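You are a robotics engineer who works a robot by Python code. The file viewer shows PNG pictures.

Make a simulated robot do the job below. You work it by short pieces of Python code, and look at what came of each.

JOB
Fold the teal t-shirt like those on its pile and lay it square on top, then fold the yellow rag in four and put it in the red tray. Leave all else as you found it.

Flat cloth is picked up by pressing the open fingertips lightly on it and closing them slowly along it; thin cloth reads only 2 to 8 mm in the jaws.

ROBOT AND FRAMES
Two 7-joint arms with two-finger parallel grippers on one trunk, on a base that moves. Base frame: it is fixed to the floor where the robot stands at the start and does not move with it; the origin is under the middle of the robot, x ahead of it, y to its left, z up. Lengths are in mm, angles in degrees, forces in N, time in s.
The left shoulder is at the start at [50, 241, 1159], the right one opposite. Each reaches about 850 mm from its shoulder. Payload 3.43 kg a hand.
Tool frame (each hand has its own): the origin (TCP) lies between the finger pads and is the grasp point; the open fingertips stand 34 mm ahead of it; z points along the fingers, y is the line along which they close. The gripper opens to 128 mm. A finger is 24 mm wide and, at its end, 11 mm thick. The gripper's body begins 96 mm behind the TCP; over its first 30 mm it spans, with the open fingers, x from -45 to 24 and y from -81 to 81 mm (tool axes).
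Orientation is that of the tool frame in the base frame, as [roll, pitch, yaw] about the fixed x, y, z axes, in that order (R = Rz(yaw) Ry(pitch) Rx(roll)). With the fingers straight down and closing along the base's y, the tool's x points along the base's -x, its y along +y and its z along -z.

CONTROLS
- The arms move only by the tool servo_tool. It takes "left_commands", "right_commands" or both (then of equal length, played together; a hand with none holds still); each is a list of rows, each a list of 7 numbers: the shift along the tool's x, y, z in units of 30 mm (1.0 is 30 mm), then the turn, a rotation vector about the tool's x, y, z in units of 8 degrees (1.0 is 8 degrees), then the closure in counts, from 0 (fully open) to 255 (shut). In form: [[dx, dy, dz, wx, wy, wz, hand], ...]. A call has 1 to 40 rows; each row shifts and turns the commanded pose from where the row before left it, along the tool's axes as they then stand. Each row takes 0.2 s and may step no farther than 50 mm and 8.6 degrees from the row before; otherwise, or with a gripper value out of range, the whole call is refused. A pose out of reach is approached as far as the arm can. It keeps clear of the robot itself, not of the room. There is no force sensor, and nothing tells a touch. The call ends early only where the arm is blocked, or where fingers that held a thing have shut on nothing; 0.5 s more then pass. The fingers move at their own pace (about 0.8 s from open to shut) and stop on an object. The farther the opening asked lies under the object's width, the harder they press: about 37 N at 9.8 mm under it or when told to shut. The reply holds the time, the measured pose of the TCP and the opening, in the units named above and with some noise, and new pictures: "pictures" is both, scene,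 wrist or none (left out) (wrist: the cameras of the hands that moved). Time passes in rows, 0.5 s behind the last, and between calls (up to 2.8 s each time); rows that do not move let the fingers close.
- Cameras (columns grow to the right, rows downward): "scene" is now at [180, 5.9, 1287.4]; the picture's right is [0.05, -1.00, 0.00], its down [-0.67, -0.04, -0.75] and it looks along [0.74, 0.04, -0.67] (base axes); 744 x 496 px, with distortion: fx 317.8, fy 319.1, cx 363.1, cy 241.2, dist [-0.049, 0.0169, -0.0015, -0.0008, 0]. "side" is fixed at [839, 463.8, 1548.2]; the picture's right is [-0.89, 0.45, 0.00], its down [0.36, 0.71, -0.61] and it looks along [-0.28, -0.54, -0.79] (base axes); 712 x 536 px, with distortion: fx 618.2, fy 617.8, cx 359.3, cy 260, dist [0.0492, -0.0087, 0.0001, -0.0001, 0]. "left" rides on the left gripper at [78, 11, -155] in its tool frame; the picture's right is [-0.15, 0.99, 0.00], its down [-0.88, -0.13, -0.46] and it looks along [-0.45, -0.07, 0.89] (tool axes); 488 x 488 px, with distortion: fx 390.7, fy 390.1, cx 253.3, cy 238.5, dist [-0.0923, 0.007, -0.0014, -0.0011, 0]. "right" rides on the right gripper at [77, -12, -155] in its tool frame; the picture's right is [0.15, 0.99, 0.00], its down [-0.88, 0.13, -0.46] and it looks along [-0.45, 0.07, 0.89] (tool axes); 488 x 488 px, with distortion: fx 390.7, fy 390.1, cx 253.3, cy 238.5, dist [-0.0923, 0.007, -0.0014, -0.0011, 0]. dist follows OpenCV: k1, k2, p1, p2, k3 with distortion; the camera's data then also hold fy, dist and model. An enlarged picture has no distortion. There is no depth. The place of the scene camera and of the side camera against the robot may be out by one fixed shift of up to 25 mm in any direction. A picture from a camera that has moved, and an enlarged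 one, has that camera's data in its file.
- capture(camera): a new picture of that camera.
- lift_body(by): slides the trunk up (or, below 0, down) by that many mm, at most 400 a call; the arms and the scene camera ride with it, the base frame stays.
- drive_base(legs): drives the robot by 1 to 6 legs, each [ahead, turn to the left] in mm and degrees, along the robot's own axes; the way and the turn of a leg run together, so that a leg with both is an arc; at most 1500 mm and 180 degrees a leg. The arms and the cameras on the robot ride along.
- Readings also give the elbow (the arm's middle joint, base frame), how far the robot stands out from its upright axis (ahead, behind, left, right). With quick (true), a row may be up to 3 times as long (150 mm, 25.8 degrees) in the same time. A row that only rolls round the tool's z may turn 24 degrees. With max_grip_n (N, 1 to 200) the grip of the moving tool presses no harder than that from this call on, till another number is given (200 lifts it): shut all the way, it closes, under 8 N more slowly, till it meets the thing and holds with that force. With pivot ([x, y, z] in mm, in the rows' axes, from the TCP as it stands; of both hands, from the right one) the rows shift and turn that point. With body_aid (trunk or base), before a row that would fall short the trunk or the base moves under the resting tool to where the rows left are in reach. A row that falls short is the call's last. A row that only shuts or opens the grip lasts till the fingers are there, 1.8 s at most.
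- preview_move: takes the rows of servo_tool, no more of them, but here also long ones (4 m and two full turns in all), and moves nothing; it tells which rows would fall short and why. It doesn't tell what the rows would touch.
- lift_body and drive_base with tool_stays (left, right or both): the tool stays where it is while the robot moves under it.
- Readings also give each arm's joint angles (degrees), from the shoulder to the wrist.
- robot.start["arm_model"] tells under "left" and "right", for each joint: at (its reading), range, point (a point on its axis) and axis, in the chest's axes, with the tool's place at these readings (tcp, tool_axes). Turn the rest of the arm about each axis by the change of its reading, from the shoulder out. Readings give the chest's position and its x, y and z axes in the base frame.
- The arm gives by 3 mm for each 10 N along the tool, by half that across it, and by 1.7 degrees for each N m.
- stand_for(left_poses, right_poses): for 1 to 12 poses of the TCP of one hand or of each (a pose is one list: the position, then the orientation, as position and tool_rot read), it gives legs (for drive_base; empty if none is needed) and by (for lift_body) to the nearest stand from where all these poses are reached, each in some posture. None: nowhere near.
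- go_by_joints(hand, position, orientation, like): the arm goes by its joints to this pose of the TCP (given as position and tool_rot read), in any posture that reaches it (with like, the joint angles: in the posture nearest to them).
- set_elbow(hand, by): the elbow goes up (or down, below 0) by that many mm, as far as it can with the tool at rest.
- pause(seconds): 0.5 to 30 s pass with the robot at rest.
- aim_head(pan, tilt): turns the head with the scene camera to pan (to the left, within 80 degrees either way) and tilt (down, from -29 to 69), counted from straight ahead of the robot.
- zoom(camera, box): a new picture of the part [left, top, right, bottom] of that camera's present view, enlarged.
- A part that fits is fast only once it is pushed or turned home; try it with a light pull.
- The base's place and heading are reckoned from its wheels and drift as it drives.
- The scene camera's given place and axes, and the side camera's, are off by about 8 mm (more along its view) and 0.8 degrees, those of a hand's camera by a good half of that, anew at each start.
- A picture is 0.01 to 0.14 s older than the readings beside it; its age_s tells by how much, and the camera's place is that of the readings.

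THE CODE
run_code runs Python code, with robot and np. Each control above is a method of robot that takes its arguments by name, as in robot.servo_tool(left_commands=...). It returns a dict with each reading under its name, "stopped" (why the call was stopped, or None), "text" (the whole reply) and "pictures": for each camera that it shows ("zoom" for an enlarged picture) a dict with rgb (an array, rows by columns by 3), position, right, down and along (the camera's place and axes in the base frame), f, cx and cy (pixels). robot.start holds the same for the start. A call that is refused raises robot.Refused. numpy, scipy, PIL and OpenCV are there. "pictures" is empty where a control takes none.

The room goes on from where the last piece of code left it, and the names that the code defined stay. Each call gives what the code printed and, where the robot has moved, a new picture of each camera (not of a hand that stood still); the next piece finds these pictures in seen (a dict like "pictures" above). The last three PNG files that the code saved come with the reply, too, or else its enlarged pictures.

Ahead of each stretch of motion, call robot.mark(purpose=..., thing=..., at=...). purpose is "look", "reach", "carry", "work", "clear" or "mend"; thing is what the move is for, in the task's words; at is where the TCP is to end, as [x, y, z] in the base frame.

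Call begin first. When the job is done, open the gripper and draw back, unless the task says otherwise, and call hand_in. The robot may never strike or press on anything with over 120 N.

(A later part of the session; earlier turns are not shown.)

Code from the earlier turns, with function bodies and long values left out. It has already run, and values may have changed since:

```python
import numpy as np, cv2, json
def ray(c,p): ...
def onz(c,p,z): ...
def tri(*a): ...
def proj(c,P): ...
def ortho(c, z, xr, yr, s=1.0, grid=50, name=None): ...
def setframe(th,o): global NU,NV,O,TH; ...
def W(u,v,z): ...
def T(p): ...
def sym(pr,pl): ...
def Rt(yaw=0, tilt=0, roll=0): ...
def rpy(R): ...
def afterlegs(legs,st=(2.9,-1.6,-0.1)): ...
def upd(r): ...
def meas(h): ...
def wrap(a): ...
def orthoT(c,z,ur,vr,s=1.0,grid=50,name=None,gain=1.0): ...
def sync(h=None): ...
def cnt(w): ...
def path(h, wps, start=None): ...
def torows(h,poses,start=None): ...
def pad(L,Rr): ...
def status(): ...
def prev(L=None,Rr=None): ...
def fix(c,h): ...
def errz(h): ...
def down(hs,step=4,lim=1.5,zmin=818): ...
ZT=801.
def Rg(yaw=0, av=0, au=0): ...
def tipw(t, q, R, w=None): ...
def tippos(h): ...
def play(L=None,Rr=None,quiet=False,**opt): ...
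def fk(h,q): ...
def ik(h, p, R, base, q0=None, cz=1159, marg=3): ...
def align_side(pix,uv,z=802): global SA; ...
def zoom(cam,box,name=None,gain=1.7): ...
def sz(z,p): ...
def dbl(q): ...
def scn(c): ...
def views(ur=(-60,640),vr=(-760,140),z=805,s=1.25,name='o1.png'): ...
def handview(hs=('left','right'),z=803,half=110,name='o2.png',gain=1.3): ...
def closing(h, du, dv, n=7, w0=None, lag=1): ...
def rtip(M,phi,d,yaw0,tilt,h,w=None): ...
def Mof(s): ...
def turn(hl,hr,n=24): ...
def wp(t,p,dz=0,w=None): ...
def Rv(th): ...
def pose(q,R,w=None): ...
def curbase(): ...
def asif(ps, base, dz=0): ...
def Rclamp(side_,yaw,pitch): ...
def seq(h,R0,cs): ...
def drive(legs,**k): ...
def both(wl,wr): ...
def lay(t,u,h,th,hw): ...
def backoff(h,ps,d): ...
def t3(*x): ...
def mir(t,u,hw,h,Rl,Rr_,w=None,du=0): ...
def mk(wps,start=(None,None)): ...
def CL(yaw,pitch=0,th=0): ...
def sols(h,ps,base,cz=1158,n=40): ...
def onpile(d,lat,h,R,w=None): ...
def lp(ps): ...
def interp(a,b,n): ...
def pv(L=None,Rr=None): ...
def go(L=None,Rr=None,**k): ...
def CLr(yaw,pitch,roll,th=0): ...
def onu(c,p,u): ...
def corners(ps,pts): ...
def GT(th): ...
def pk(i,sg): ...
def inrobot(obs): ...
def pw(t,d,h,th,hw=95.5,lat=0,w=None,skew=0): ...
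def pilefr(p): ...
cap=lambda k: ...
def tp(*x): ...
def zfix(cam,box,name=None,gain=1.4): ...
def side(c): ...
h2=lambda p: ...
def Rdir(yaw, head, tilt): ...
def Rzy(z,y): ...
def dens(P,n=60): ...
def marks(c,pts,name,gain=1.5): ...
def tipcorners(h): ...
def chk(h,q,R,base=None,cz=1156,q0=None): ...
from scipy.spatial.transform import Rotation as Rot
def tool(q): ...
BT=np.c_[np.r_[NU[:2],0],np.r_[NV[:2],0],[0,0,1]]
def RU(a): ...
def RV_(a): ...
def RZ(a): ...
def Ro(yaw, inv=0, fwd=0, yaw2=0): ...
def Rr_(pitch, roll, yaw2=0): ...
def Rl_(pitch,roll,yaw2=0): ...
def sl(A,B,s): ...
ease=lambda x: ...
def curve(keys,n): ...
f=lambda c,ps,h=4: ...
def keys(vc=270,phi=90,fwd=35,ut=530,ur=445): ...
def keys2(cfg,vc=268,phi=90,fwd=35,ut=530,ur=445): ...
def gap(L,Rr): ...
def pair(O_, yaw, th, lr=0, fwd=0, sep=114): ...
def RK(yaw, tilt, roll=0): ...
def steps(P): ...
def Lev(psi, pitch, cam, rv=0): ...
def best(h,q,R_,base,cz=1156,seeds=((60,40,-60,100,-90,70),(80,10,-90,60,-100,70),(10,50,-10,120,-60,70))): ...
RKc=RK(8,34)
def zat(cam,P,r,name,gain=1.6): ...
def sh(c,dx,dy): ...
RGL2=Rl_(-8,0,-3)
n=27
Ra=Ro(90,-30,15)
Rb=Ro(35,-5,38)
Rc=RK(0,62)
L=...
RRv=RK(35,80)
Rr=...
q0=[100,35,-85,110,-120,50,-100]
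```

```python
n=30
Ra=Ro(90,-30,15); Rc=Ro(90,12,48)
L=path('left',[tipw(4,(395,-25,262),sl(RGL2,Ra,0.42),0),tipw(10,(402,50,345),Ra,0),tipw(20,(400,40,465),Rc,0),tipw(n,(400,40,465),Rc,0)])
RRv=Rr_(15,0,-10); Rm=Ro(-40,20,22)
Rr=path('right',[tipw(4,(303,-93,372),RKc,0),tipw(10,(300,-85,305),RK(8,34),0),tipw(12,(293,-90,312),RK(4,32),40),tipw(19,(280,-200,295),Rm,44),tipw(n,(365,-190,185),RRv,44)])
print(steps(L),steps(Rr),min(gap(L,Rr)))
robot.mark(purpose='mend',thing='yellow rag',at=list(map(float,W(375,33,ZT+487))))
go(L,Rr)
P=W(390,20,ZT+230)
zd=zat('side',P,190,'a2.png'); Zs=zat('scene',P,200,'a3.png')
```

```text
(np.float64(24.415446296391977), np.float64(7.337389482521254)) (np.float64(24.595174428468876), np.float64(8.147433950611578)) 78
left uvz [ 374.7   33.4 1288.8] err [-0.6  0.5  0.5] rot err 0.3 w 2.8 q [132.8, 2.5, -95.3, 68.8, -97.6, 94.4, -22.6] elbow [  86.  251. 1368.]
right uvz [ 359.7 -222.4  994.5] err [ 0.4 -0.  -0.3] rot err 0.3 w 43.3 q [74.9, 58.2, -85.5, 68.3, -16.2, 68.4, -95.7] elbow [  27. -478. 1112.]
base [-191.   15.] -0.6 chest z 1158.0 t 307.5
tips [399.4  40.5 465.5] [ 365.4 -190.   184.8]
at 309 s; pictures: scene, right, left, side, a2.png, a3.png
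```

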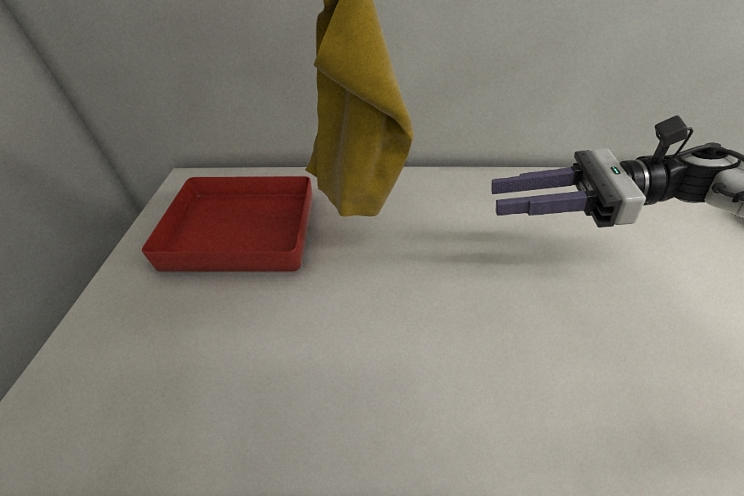

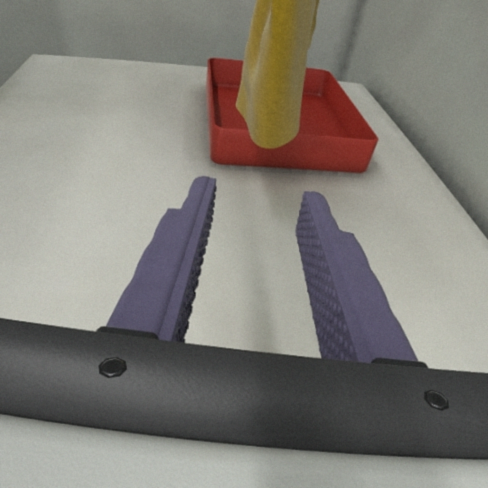

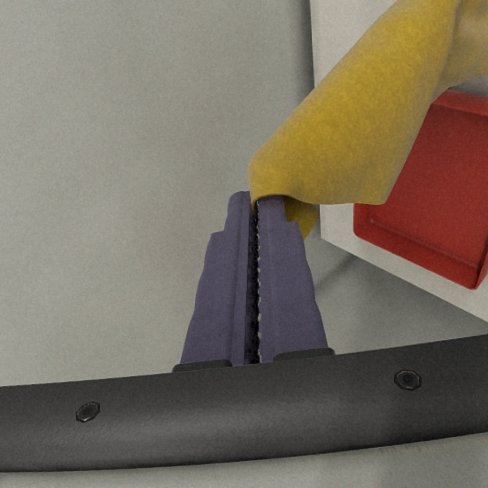

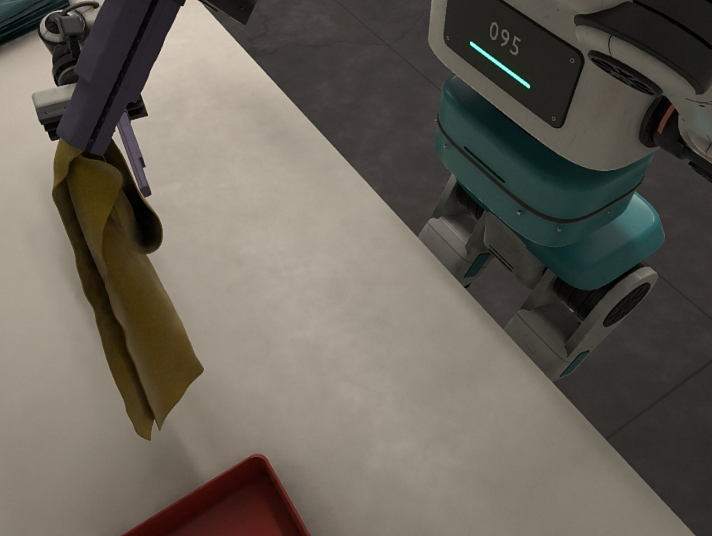

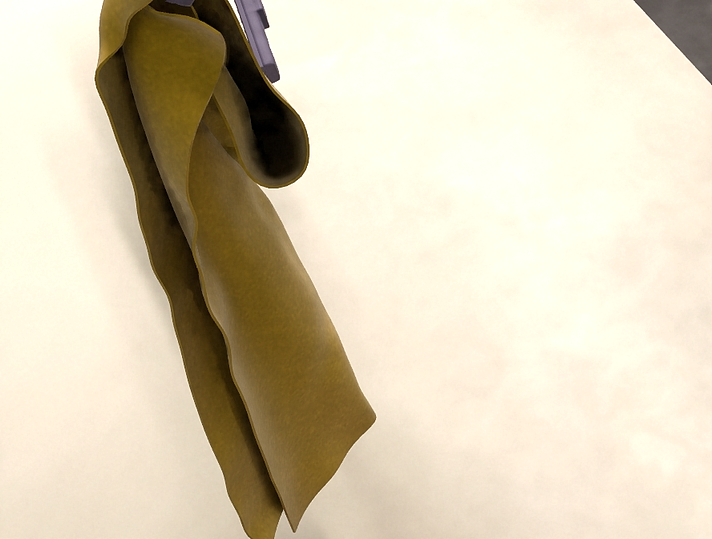

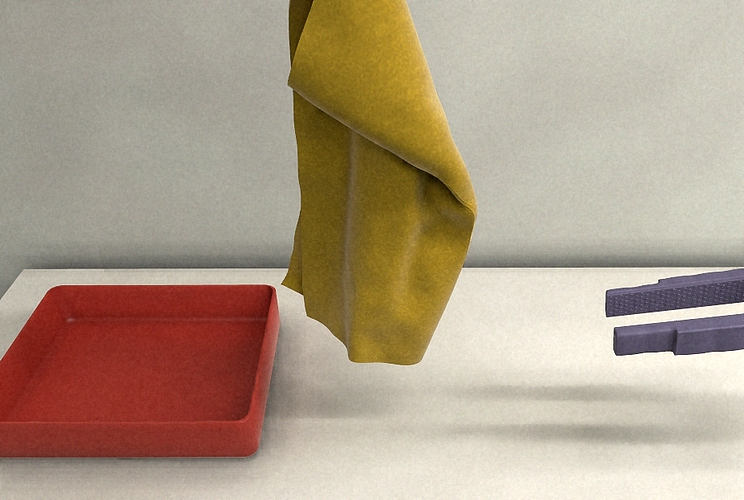

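```python
zd1=side(zoom('side',[20,110,190,270],'a1.png',2.6))
zl=zfix('left',[200,110,400,310],'a2.png',1.7)
zd2=side(zoom('side',[70,300,250,460],'a3.png',1.6))
```

```text
at 313 s; pictures: a1.png, a2.png, a3.png
```

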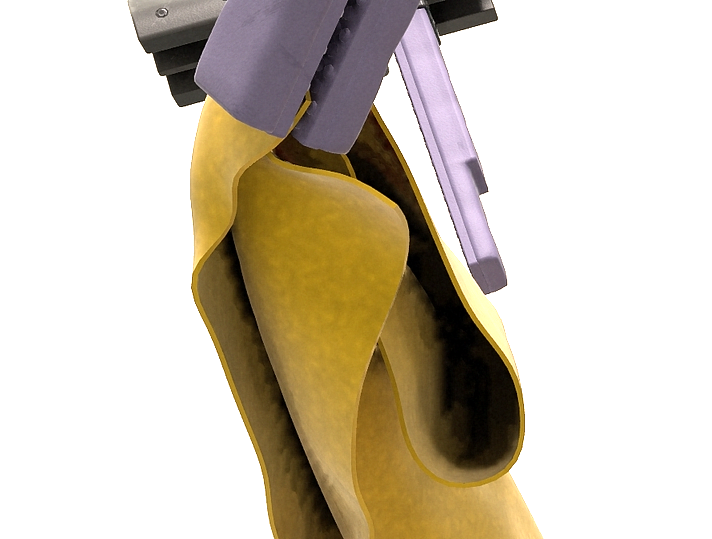

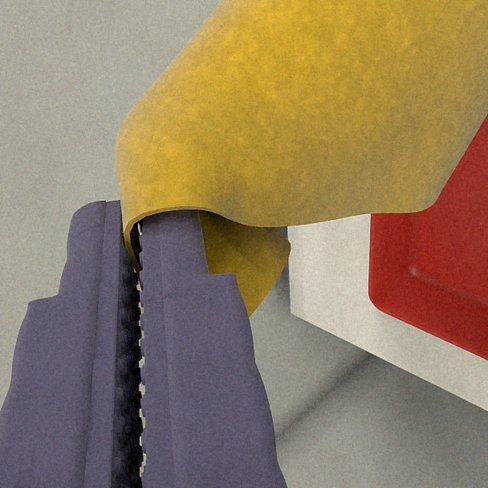

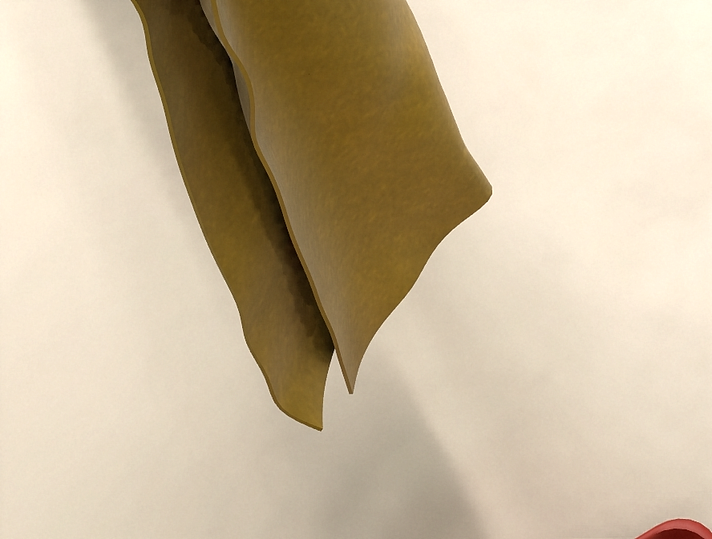

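```python
Zs2=zat('scene',W(400,50,ZT+150),62,'a1.png',1.9)
zd2=side(zoom('side',[70,300,250,460],'a3.png',1.6))
zr=zfix('right',[200,20,360,180],'a2.png',1.5)
for nm,ps,pd in [('far',(282,284),(322,430)),('near',(305,316),(352,393)),('P2',(350,362),(491,190))]:
    print(nm,t3((Zs,ps),(zd2,pd)))
```

```text
far (array([452., 108., 161.]), [0.3, 0.3])
near (array([442.,  86., 130.]), [0.5, 0.5])
P2 (array([376.,  40., 125.]), [0.4, 0.4])
at 313 s; pictures: a1.png, a3.png, a2.png
```

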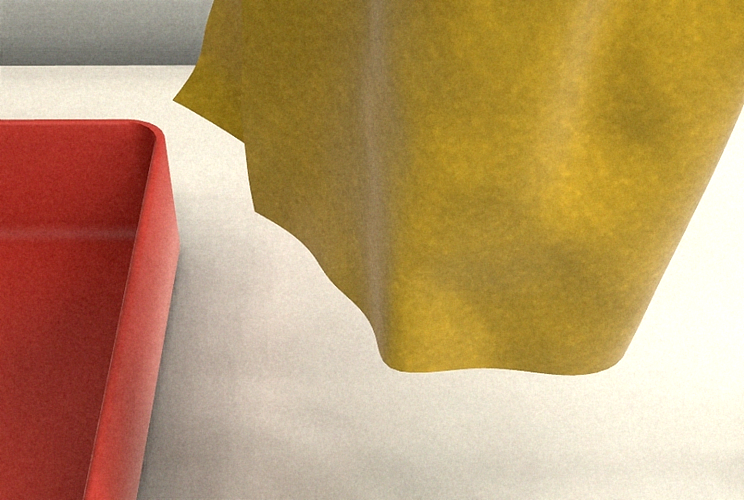

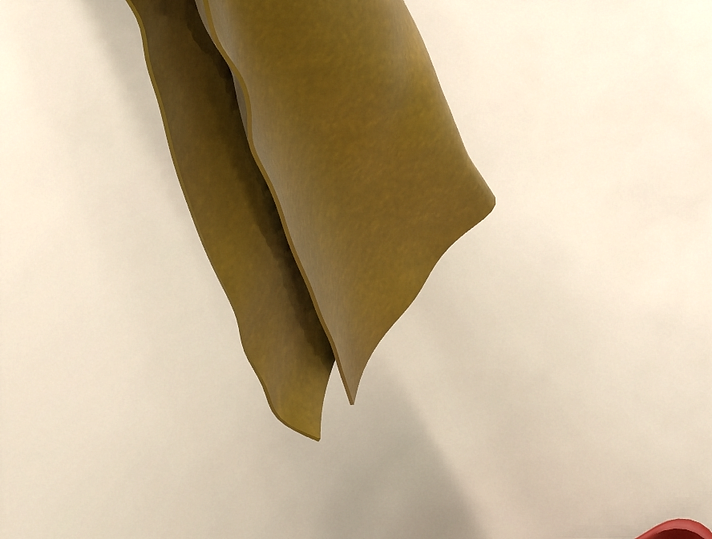

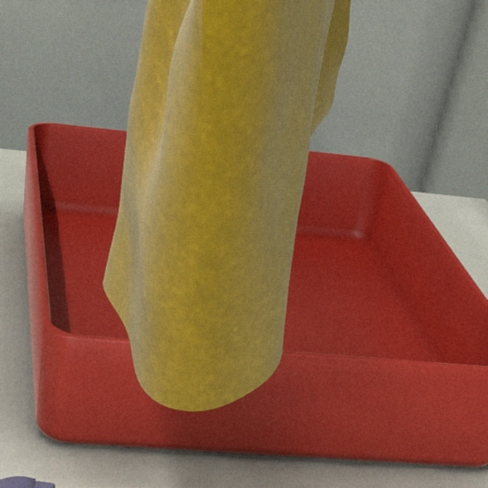

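```python
qL=[132.8,2.5,-95.3,68.8,-97.6,94.4,-22.6]
for q,R_ in [((330,-20,470),Ro(90,48,10,-135)),((360,0,470),Ro(90,50,0,-145)),((360,0,470),Ro(90,55,-15,-150)),((380,20,470),Ro(90,40,-35,-160)),((400,40,470),Ro(270,0,48)),((380,100,470),Ro(270,-12,50))]:
    z=(BT.T@R_)[:,2]
    print(q,round(np.degrees(np.arctan2(z[1],z[0]))),round(np.degrees(np.arccos(-z[2]))),chk('left',q,R_,q0=qL[:6]+[-130]),chk('left',q,R_,q0=qL[:6]+[150])[:2])
```

```text
(330, -20, 470) -54 49 (array([ 117.,   28.,  -71.,   87.,  -78.,   74., -151.]), 0.0, array([ 113.,  380., 1289.])) (array([ 162.,   15., -140.,   87.,   -4.,   42.,  169.]), 0.0)
(360, 0, 470) -55 50 (array([ 104.,   24.,  -53.,   84.,  -90.,   84., -169.]), 4.0, array([ 141.,  364., 1237.])) (array([ 146.,   26., -120.,   83.,  -34.,   49.,  169.]), 0.0)
(360, 0, 470) -50 56 (array([ 114.,   34.,  -73.,   98.,  -90.,   64., -169.]), 21.3, array([ 105.,  411., 1271.])) (array([ 144.,   32., -114.,   93.,  -52.,   41.,  169.]), 0.0)
(380, 20, 470) -36 51 (array([ 144.,   29., -110.,  104.,  -90.,   47., -169.]), 53.8, array([  31.,  390., 1379.])) (array([122.,  29., -79.,  89., -88.,  71., 165.]), 0.0)
(400, 40, 470) 0 48 (array([ 161.,    6., -131.,  101.,  -90.,   49., -169.]), 78.0, array([ -25.,  273., 1445.])) (array([131.,  13., -90.,  78., -96.,  87., 156.]), 0.0)
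(380, 100, 470) -16 51 (array([ 167.,   21., -140.,  114., -100.,   33., -169.]), 70.3, array([ -57.,  354., 1439.])) (array([128.,  34., -85.,  96., -94.,  79., 151.]), 0.0)
at 313 s; pictures: none, as the robot has not moved
```

```python
n=21
WL=[]
for i in range(1,n+1):
    s=0.75*i/n+0.25*ease(i/n)
    WL.append(tipw(i,(400-70*s,40-55*s,465+10*s),Ro(90,12+36*s,48-38*s,-135*s),0))
L=path('left',WL)
Rr=path('right',[tipw(n,(322,-195,165),Rr_(10,0,-10),36)])
print(steps(L))
robot.mark(purpose='mend',thing='yellow rag',at=list(map(float,W(315,6,ZT+497))))
go(L,Rr)
P=W(330,-50,ZT+230)
zd=zat('side',P,190,'a2.png'); Zs=zat('scene',P,200,'a3.png')
```

```text
(np.float64(3.6503087959548295), np.float64(6.5640459454509585))
left uvz [ 315.1    7.  1298.3] err [ 0.2  1.3 -0.1] rot err 0.2 w 2.8 q [117.2, 27.2, -71.0, 85.9, -77.5, 73.7, -151.8] elbow [ 108.  382. 1292.]
right uvz [ 316.4 -227.3  973. ] err [0.2 0.6 1.1] rot err 0.4 w 37.3 q [66.8, 65.1, -83.1, 77.4, -10.7, 65.8, -103.1] elbow [ -10. -497. 1100.]
base [-191.   15.] -0.6 chest z 1155.9 t 317.5
tips [330.3 -13.7 475. ] [ 322.3 -194.4  165.9]
at 319 s; pictures: scene, right, left, side, a2.png, a3.png
```

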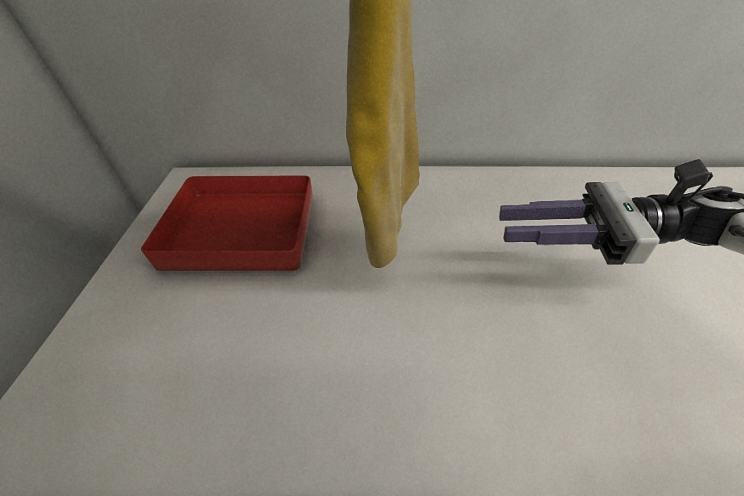

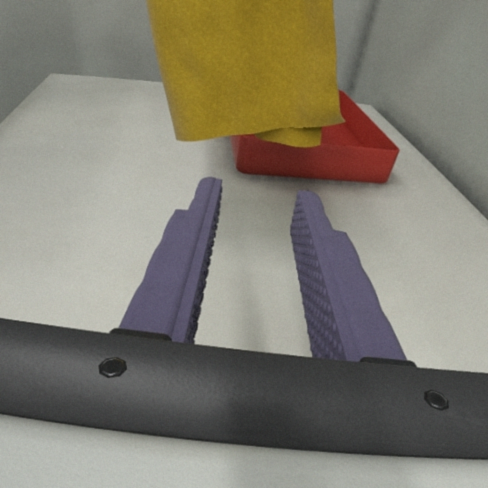

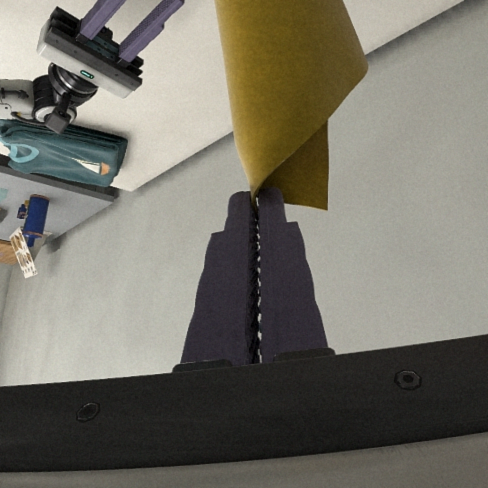

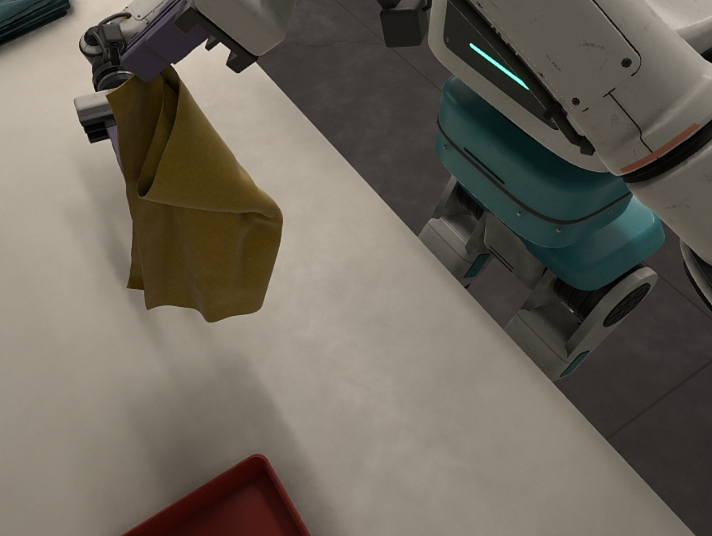

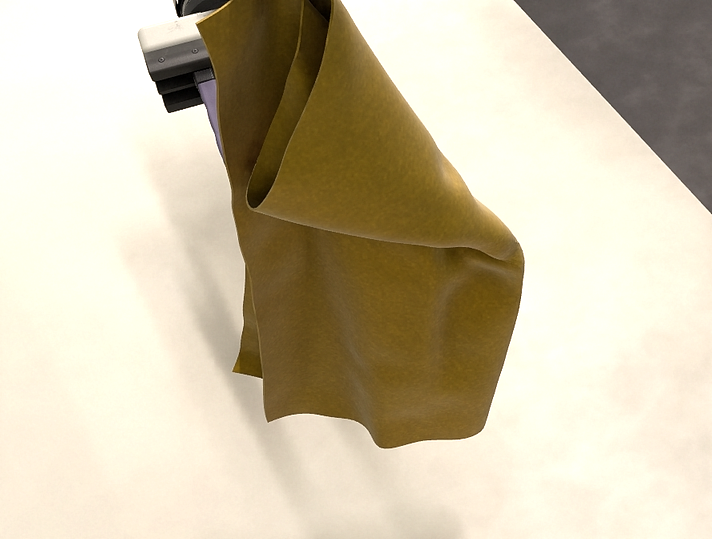

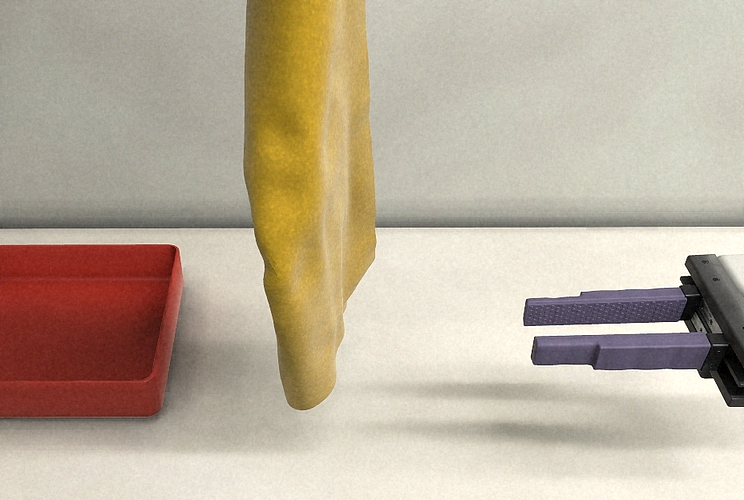

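```python
cl=fix(cap('left'),'left'); cr=fix(cap('right'),'right'); sd=side(cap('side'))
print('c',t3((cl,(328,209)),(sd,(107,95))))
print('b',t3((cr,(344,121)),(sd,(127,288))),' a',t3((cr,(321,144)),(sd,(146,309))),' P2',t3((cr,(177,139)),(sd,(261,311))))
qL=[117.2,27.2,-71.0,85.9,-77.5,73.7,-151.8]
for q,R_ in [((330,-40,470),Ro(90,40,35,-135)),((300,-100,470),Ro(90,40,35,-150)),((300,-100,470),Ro(90,45,20,-165)),((280,-150,470),Ro(90,50,10,-180)),((280,-150,470),Ro(90,45,25,-175)),((280,-150,470),Ro(90,60,10,-180))]:
    z=(BT.T@R_)[:,2]
    print(q,round(np.degrees(np.arctan2(z[1],z[0]))),round(np.degrees(np.arccos(-z[2]))),chk('left',q,R_,q0=qL))
```

```text
c (array([362.,   9., 465.]), [5.8, 5.8])
b (array([415., -63., 165.]), [3.1, 3.1])  a (array([407., -46., 135.]), [2.8, 2.8])  P2 (array([284.,  11., 104.]), [3.1, 3.1])
(330, -40, 470) -79 51 (array([ 110.,   22.,  -65.,   70.,  -62.,   78., -153.]), 0.0, array([ 136.,  353., 1263.]))
(300, -100, 470) -94 51 (array([ 109.,   10.,  -62.,   57.,  -59.,   84., -166.]), 0.0, array([ 151.,  289., 1264.]))
(300, -100, 470) -94 48 (array([  96.,    1.,  -33.,   67.,  -90.,   99., -169.]), 30.7, array([ 168.,  248., 1205.]))
(280, -150, 470) -98 51 (array([  95.,    1.,  -38.,   78.,  -90.,   89., -169.]), 71.9, array([ 169.,  244., 1198.]))
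(280, -150, 470) -108 50 (array([  95.,   -7.,  -29.,   62.,  -90.,   99., -169.]), 53.1, array([ 165.,  206., 1200.]))
(280, -150, 470) -96 61 (array([  90.,    5.,  -39.,   85.,  -90.,   80., -169.]), 62.6, array([ 172.,  267., 1170.]))
at 319 s; pictures: none, as the robot has not moved
```

```python
n=8
L=path('left',[tipw(n,(285,-25,480),Ro(90,40,36,-142),0)])
Rr=path('right',[tipw(n,(318,-205,150),Rr_(6,0,3),30)])
robot.mark(purpose='mend',thing='yellow rag',at=list(map(float,W(283,1,ZT+501))))
go(L,Rr)
P=W(300,-70,ZT+170)
zd=zat('side',P,130,'a2.png'); Zs=zat('scene',P,110,'a3.png')
```

```text
left uvz [ 283.5    1.7 1302.6] err [-0.1  0.1  0.5] rot err 0.3 w 2.8 q [109.4, 24.5, -62.7, 72.6, -56.6, 81.8, -155.7] elbow [ 128.  369. 1260.]
right uvz [ 319.2 -238.3  955.6] err [-0.6  0.5  1. ] rot err 0.2 w 31.4 q [67.9, 51.4, -85.7, 52.1, -9.6, 90.4, -109.0] elbow [  47. -454. 1078.]
base [-191.   15.] -0.6 chest z 1155.3 t 320.8
tips [284.7 -24.9 480.6] [ 317.5 -204.5  151. ]
at 322 s; pictures: scene, right, left, side, a2.png, a3.png
```

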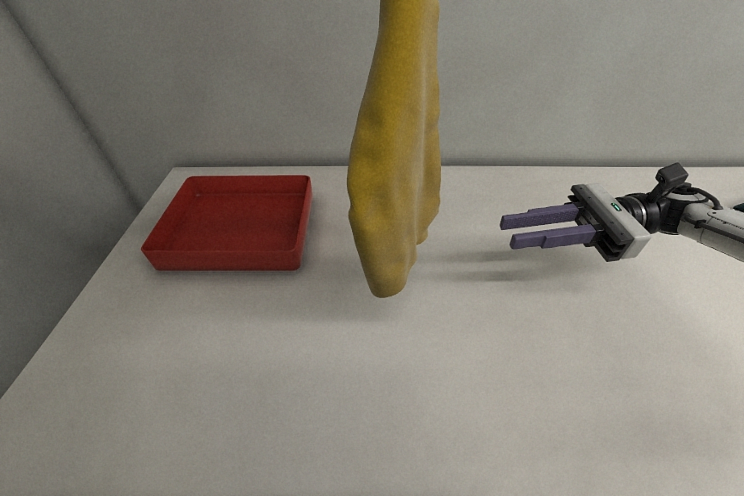

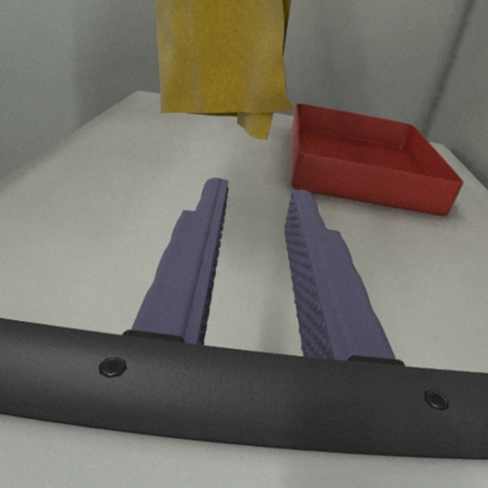

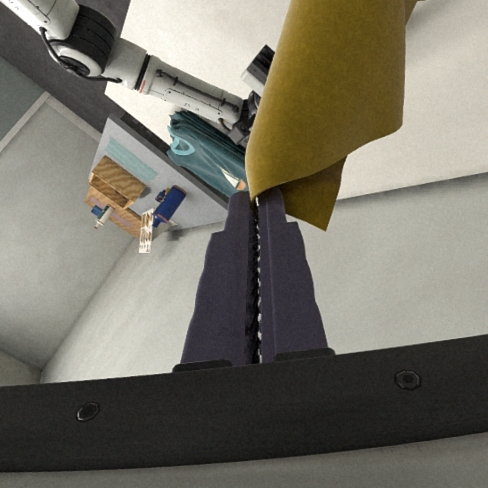

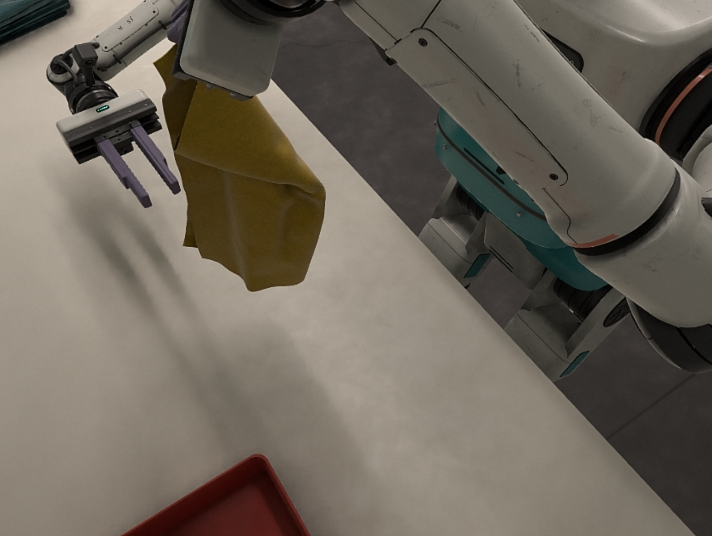

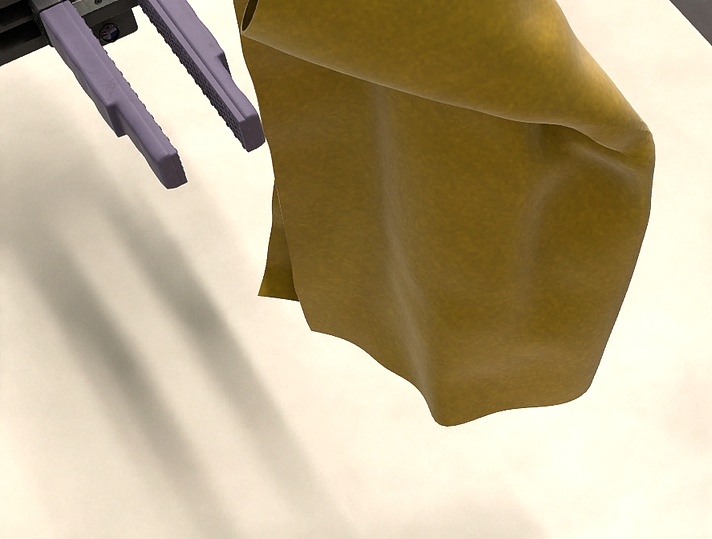

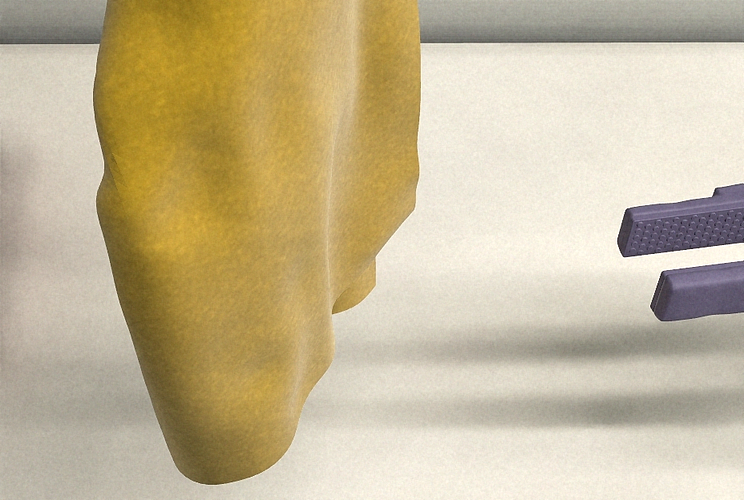

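```python
zr=zfix('right',[200,50,330,180],'a1.png',1.6)
zd=zat('side',W(345,-70,ZT+150),55,'a2.png',1.5)
p,R=meas('right'); pts=[p+R@np.array([12,sy,34]) for sy in (-15.7,15.7)]
zd0=zat('side',P,130,None); 
print([proj(zd0,q).round().ravel().tolist() for q in pts],[proj(Zs,q).round().ravel().tolist() for q in pts])
cr=fix(cap('right'),'right')
print('a',t3((cr,(266,139)),(zd0,(311,330))),t3((cr,(266,139)),(Zs,(374,287))))
print('b',t3((cr,(292,109)),(zd0,(258,295))),t3((cr,(292,109)),(Zs,(414,210))))
```

```text
[[235.0, 103.0], [174.0, 130.0]] [[677.0, 260.0], [649.0, 213.0]]
a (array([322., -76., 141.]), [2.9, 2.9]) (array([316., -78., 139.]), [4.1, 4.1])
b (array([338., -82., 170.]), [2.7, 2.7]) (array([332., -94., 171.]), [3.4, 3.4])
at 324 s; pictures: a1.png, a2.png
```

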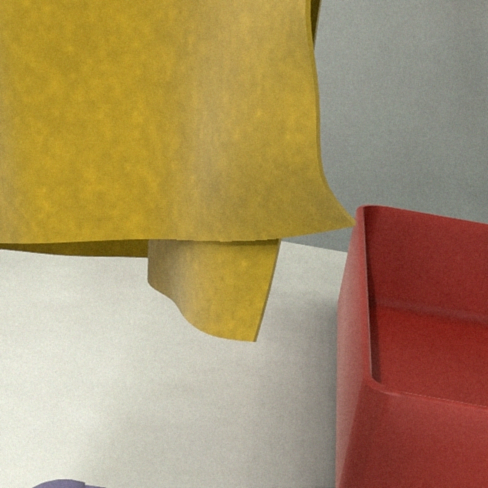

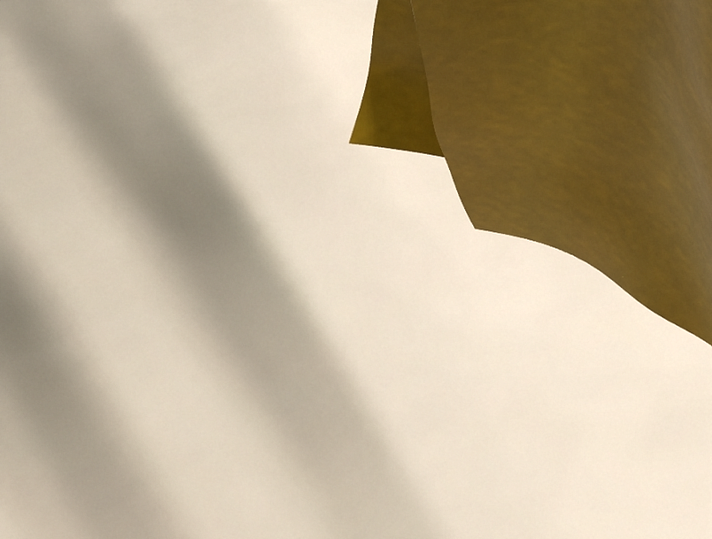

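```python
k=zd['f']/zd0['f']; zdc=sh(zd,7*k,22*k)
print('a',t3((zr,(256,341)),(zdc,(475,229))),'b',t3((zr,(357,226)),(zdc,(350,143))))
E=dens([(475,229),(520,236),(560,248),(600,270),(640,302),(712,345)],100)
for p in [(240,341),(225,339),(200,330),(185,317),(170,300),(150,283)]:
    r=[t3((zr,p),(zdc,tuple(e))) for e in E]; k0=np.argmin([x[1][0] for x in r]); print(p,r[k0],E[k0].round())
E=dens([(475,229),(455,190),(440,140),(425,70),(412,0)],100)
for p in [(266,300),(273,270),(280,240)]:
    r=[t3((zr,p),(zdc,tuple(e))) for e in E]; k0=np.argmin([x[1][0] for x in r]); print('up',p,r[k0],E[k0].round())
E=dens([(350,143),(400,150),(444,157)],50)
for p in [(330,232),(300,237)]:
    r=[t3((zr,p),(zdc,tuple(e))) for e in E]; k0=np.argmin([x[1][0] for x in r]); print('b bottom',p,r[k0],E[k0].round())
```

```text
a (array([320., -86., 145.]), [1.3, 1.3]) b (array([336., -92., 174.]), [1.6, 1.6])
(240, 341) (array([318., -86., 144.]), [0.0, 0.0]) [480. 230.]
(225, 339) (array([315., -84., 143.]), [0.0, 0.0]) [502. 233.]
(200, 330) (array([309., -78., 142.]), [0.0, 0.0]) [544. 243.]
(185, 317) (array([305., -71., 142.]), [0.0, 0.0]) [578. 258.]
(170, 300) (array([300., -59., 141.]), [0.0, 0.0]) [627. 292.]
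(150, 283) (array([294., -45., 140.]), [0.0, 0.0]) [691. 333.]
up (266, 300) (array([321., -80., 152.]), [1.1, 1.1]) [475. 229.]
up (273, 270) (array([322., -75., 157.]), [0.9, 0.9]) [475. 229.]
up (280, 240) (array([322., -71., 163.]), [0.8, 0.8]) [475. 229.]
b bottom (330, 232) (array([332., -93., 172.]), [0.0, 0.0]) [362. 145.]
b bottom (300, 237) (array([326., -90., 169.]), [0.0, 0.0]) [400. 150.]
at 324 s; pictures: none, as the robot has not moved
```

```python
RGR=Rr_(-5,0,16)
print(chk('right',(312,-66,147),RGR,q0=[67.9,51.4,-85.7,52.1,-9.6,90.4,-109.0]))
Rr=path('right',[tipw(4,(324,-108,143),RGR,30)])
robot.mark(purpose='mend',thing='yellow rag',at=list(map(float,W(333,-140,ZT+140))))
go(None,Rr)
def look3(h,P,w,r=45):
    global zh,zd,Zs
    zh=zfix(h,[175,90,345,260],'a1.png',1.8); zd=zat('side',P,r,'a2.png',1.5); Zs=zat('scene',P,r,'a3.png',1.7)
    p,R=meas(h); pts=[p+R@np.array([12,sy*w/2,34]) for sy in (-1,1)]
    for c,nm in [(zh,'hand'),(zd,'side'),(Zs,'scene')]: print(nm,[proj(c,q).round().ravel().tolist() for q in pts])
look3('right',W(320,-92,ZT+148),30)
```

```text
(array([  65.,   29.,  -84.,   40.,   -6.,   96., -111.]), 0.0, array([ 110., -361., 1037.]))
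left uvz [ 283.5    1.6 1302.8] err [-0.1  0.   0.7] rot err 0.2 w 2.8 q [109.5, 24.5, -62.8, 72.6, -56.7, 81.7, -155.7] elbow [ 127.  369. 1260.]
right uvz [ 333.5 -139.7  941.5] err [0.1 0.9 0.5] rot err 0.2 w 31.4 q [65.8, 20.4, -83.0, 14.9, -8.1, 112.8, -112.2] elbow [ 126. -315. 1035.]
base [-191.   15.] -0.6 chest z 1155.3 t 325.3
tips [284.8 -25.  480.8] [ 324.1 -107.1  143.6]
hand [[155.0, 253.0], [321.0, 276.0]]
side [[354.0, 135.0], [203.0, 247.0]]
scene [[500.0, 259.0], [425.0, 154.0]]
at 326 s; pictures: scene, right, side, a1.png, a2.png, a3.png
```

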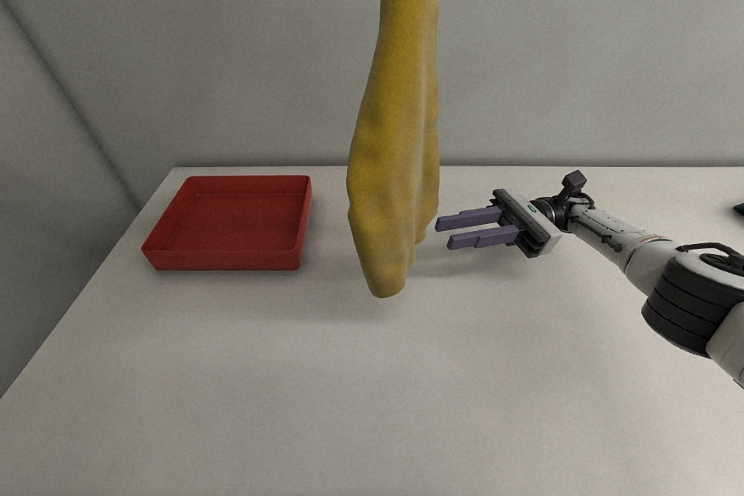

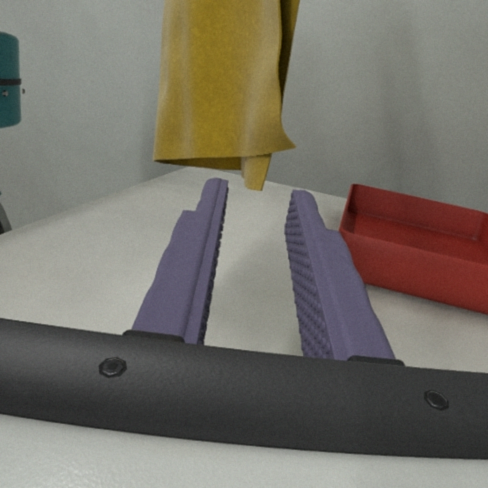

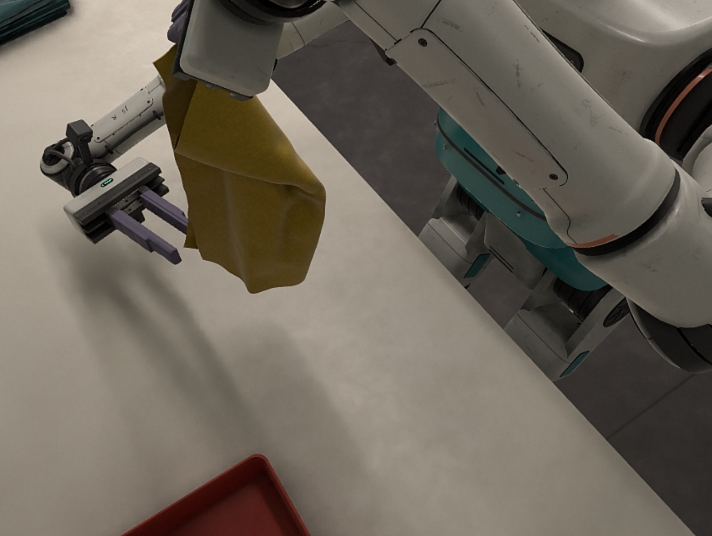

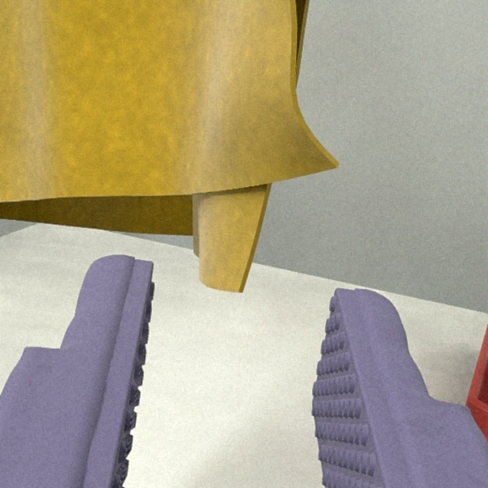

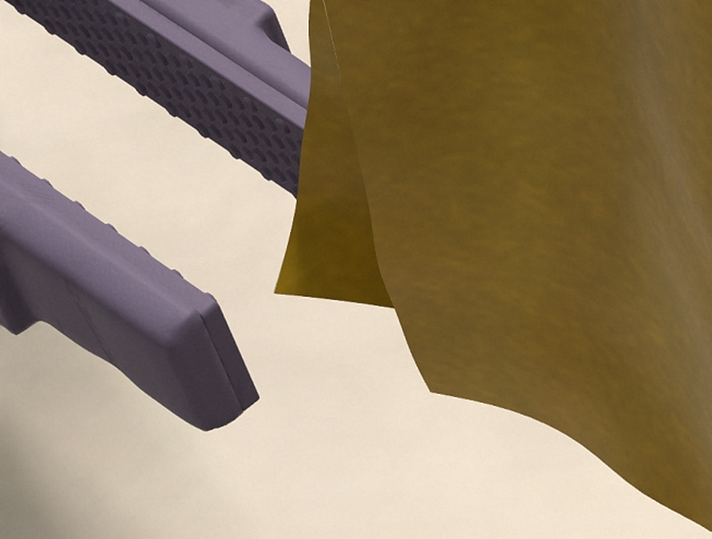

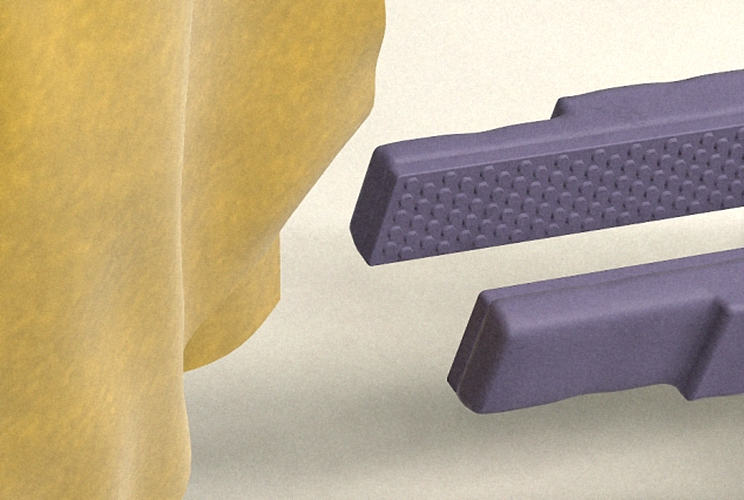

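```python
A=sh(zh,6,10);B=sh(zd,11,50);C=sh(Zs,-20,26)
print('a',t3((A,(242,292)),(B,(430,391)),(C,(280,297))),t3((A,(242,292)),(B,(430,391))))
print('b',t3((A,(339,164)),(B,(274,292)),(C,(373,106))))
E=dens([(373,106),(330,165),(280,235),(235,300),(185,345)],100)
for p in [(300,175),(270,184),(230,190),(190,194),(130,197)]:
    r=[t3((A,p),(C,tuple(e))) for e in E]; k0=np.argmin([x[1][0] for x in r]); print('b bottom',p,r[k0],E[k0].round())
```

```text
a (array([317., -79., 145.]), [0.4, 0.8, 0.8]) (array([317., -78., 144.]), [0.4, 0.4])
b (array([334., -90., 174.]), [1.0, 5.1, 4.7])
b bottom (300, 175) (array([327., -87., 171.]), [0.0, 0.0]) [337. 156.]
b bottom (270, 184) (array([321., -81., 168.]), [0.0, 0.0]) [308. 196.]
b bottom (230, 190) (array([311., -73., 164.]), [0.1, 0.1]) [270. 249.]
b bottom (190, 194) (array([299., -64., 159.]), [0.0, 0.0]) [222. 312.]
b bottom (130, 197) (array([287., -58., 158.]), [4.2, 4.2]) [185. 345.]
at 326 s; pictures: none, as the robot has not moved
```

```python
Rr=path('right',[tipw(2,(318,-80,143),RGR,28),tipw(4,(311,-59,144.5),RGR,22),tipw(5,(310.5,-57,146),RGR,0)])
robot.mark(purpose='mend',thing='yellow rag',at=list(map(float,W(320,-90,ZT+143))))
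go(None,Rr)
look3('right',W(315,-70,ZT+150),2)
```

```text
left uvz [ 283.6    1.8 1302.6] err [-0.   0.2  0.5] rot err 0.2 w 2.8 q [109.3, 24.6, -62.8, 72.8, -56.7, 81.6, -155.7] elbow [ 127.  370. 1261.]
right uvz [320.  -88.9 944.9] err [0.1 0.7 0.9] rot err 0.2 w 1.9 q [64.7, 28.3, -85.0, 40.2, -5.8, 95.4, -111.4] elbow [ 109. -354. 1037.]
base [-191.   15.] -0.6 chest z 1156.1 t 327.4
tips [284.9 -24.8 480.6] [310.6 -56.3 146.9]
hand [[234.0, 263.0], [245.0, 265.0]]
side [[412.0, 280.0], [402.0, 288.0]]
scene [[314.0, 242.0], [310.0, 235.0]]
at 328 s; pictures: scene, right, side, a1.png, a2.png, a3.png
```

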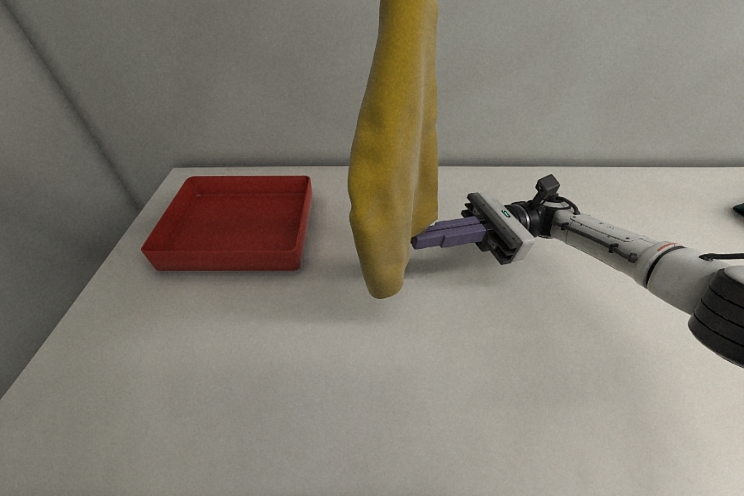

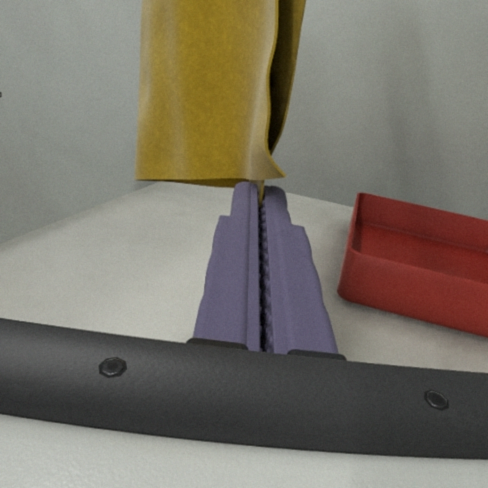

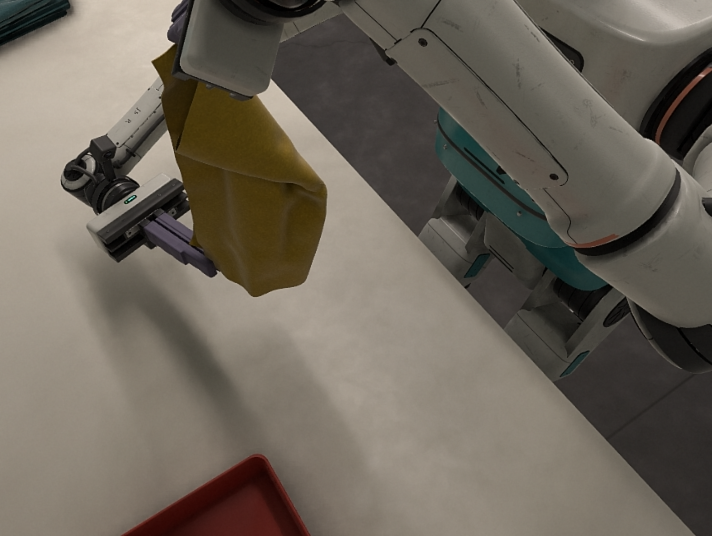

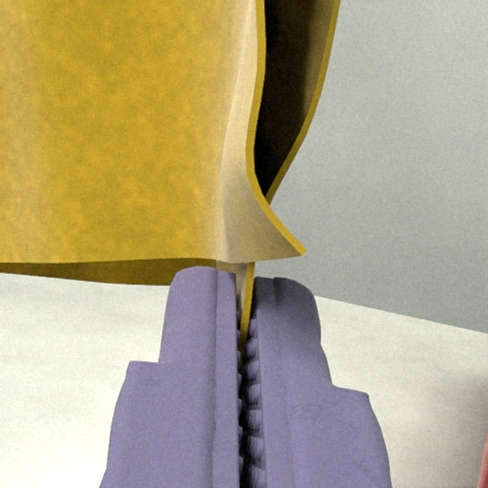

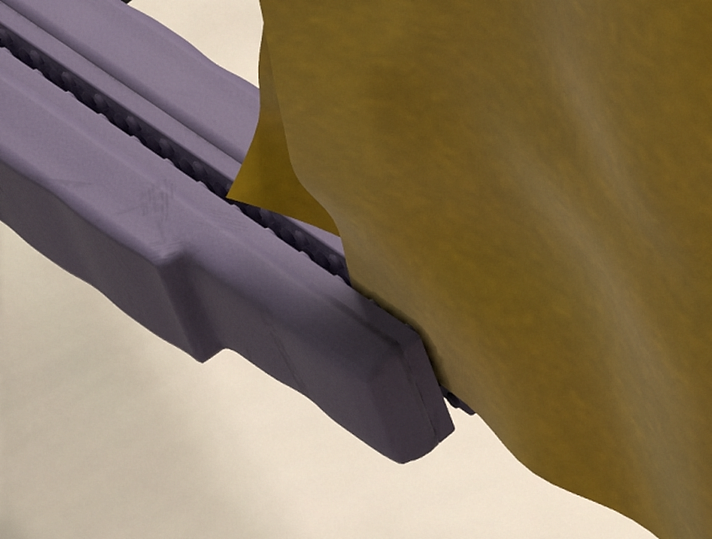

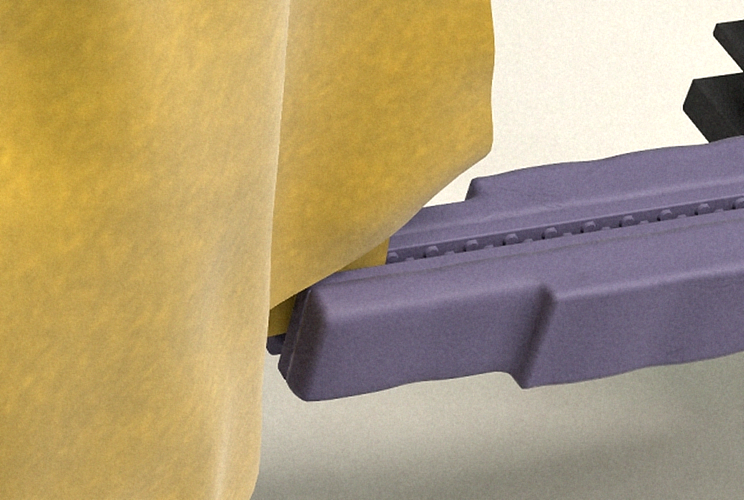

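```python
n=24
RL0=Ro(90,40,36,-142); RLw=Rl_(25,0,5); RRh=Ro(-90,-12,45)
print(np.degrees(Rot.from_matrix(RL0.T@RLw).magnitude()),np.degrees(Rot.from_matrix(RGR.T@RRh).magnitude()))
L=path('left',[tipw(10,(300,150,350),sl(RL0,RLw,0.42),0),tipw(12,(300,172,345),sl(RL0,RLw,0.5),40),tipw(16,(305,225,290),sl(RL0,RLw,0.68),40),tipw(n,(325,160,135),RLw,40)])
Rr=path('right',[tipw(4,(322,-100,190),sl(RGR,RRh,0.24),0),tipw(11,(330,-95,345),sl(RGR,RRh,0.66),0),tipw(18,(330,-35,420),RRh,0),tipw(n,(330,-35,420),RRh,0)])
print(steps(L),steps(Rr),min(gap(L,Rr)),[round(float(np.linalg.norm((a[0]+34*a[1][:,2])-(b[0]+34*b[1][:,2])))) for a,b in zip(L[:13],Rr[:13])])
robot.mark(purpose='mend',thing='yellow rag',at=list(map(float,W(306,-28,ZT+444))))
go(L,Rr)
P=W(330,-10,ZT+180)
zd=zat('side',P,170,'a2.png'); Zs=zat('scene',P,190,'a3.png')
```

```text
132.9062377307913 119.81683065869815
(np.float64(30.427483229881304), np.float64(5.980780697885614)) (np.float64(28.58717010105994), np.float64(7.189009839521905)) 251 [333, 318, 298, 279, 260, 244, 234, 233, 240, 249, 258, 264, 271]
left uvz [320.9 190.9 950.1] err [-1.5  0.2 -0.3] rot err 0.3 w 40.7 q [71.7, 58.9, -83.2, 83.7, -31.6, 58.6, -86.4] elbow [  28.  513. 1103.]
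right uvz [ 305.8  -28.2 1245.2] err [-0.7 -0.3  0.7] rot err 0.3 w 1.9 q [147.2, 9.6, -109.1, 91.7, -80.3, 84.3, -11.3] elbow [  26. -258. 1413.]
base [-191.   15.] -0.6 chest z 1156.9 t 333.4
tips [323.4 160.2 134.8] [329.3 -35.2 420.7]
at 335 s; pictures: scene, right, left, side, a2.png, a3.png
```

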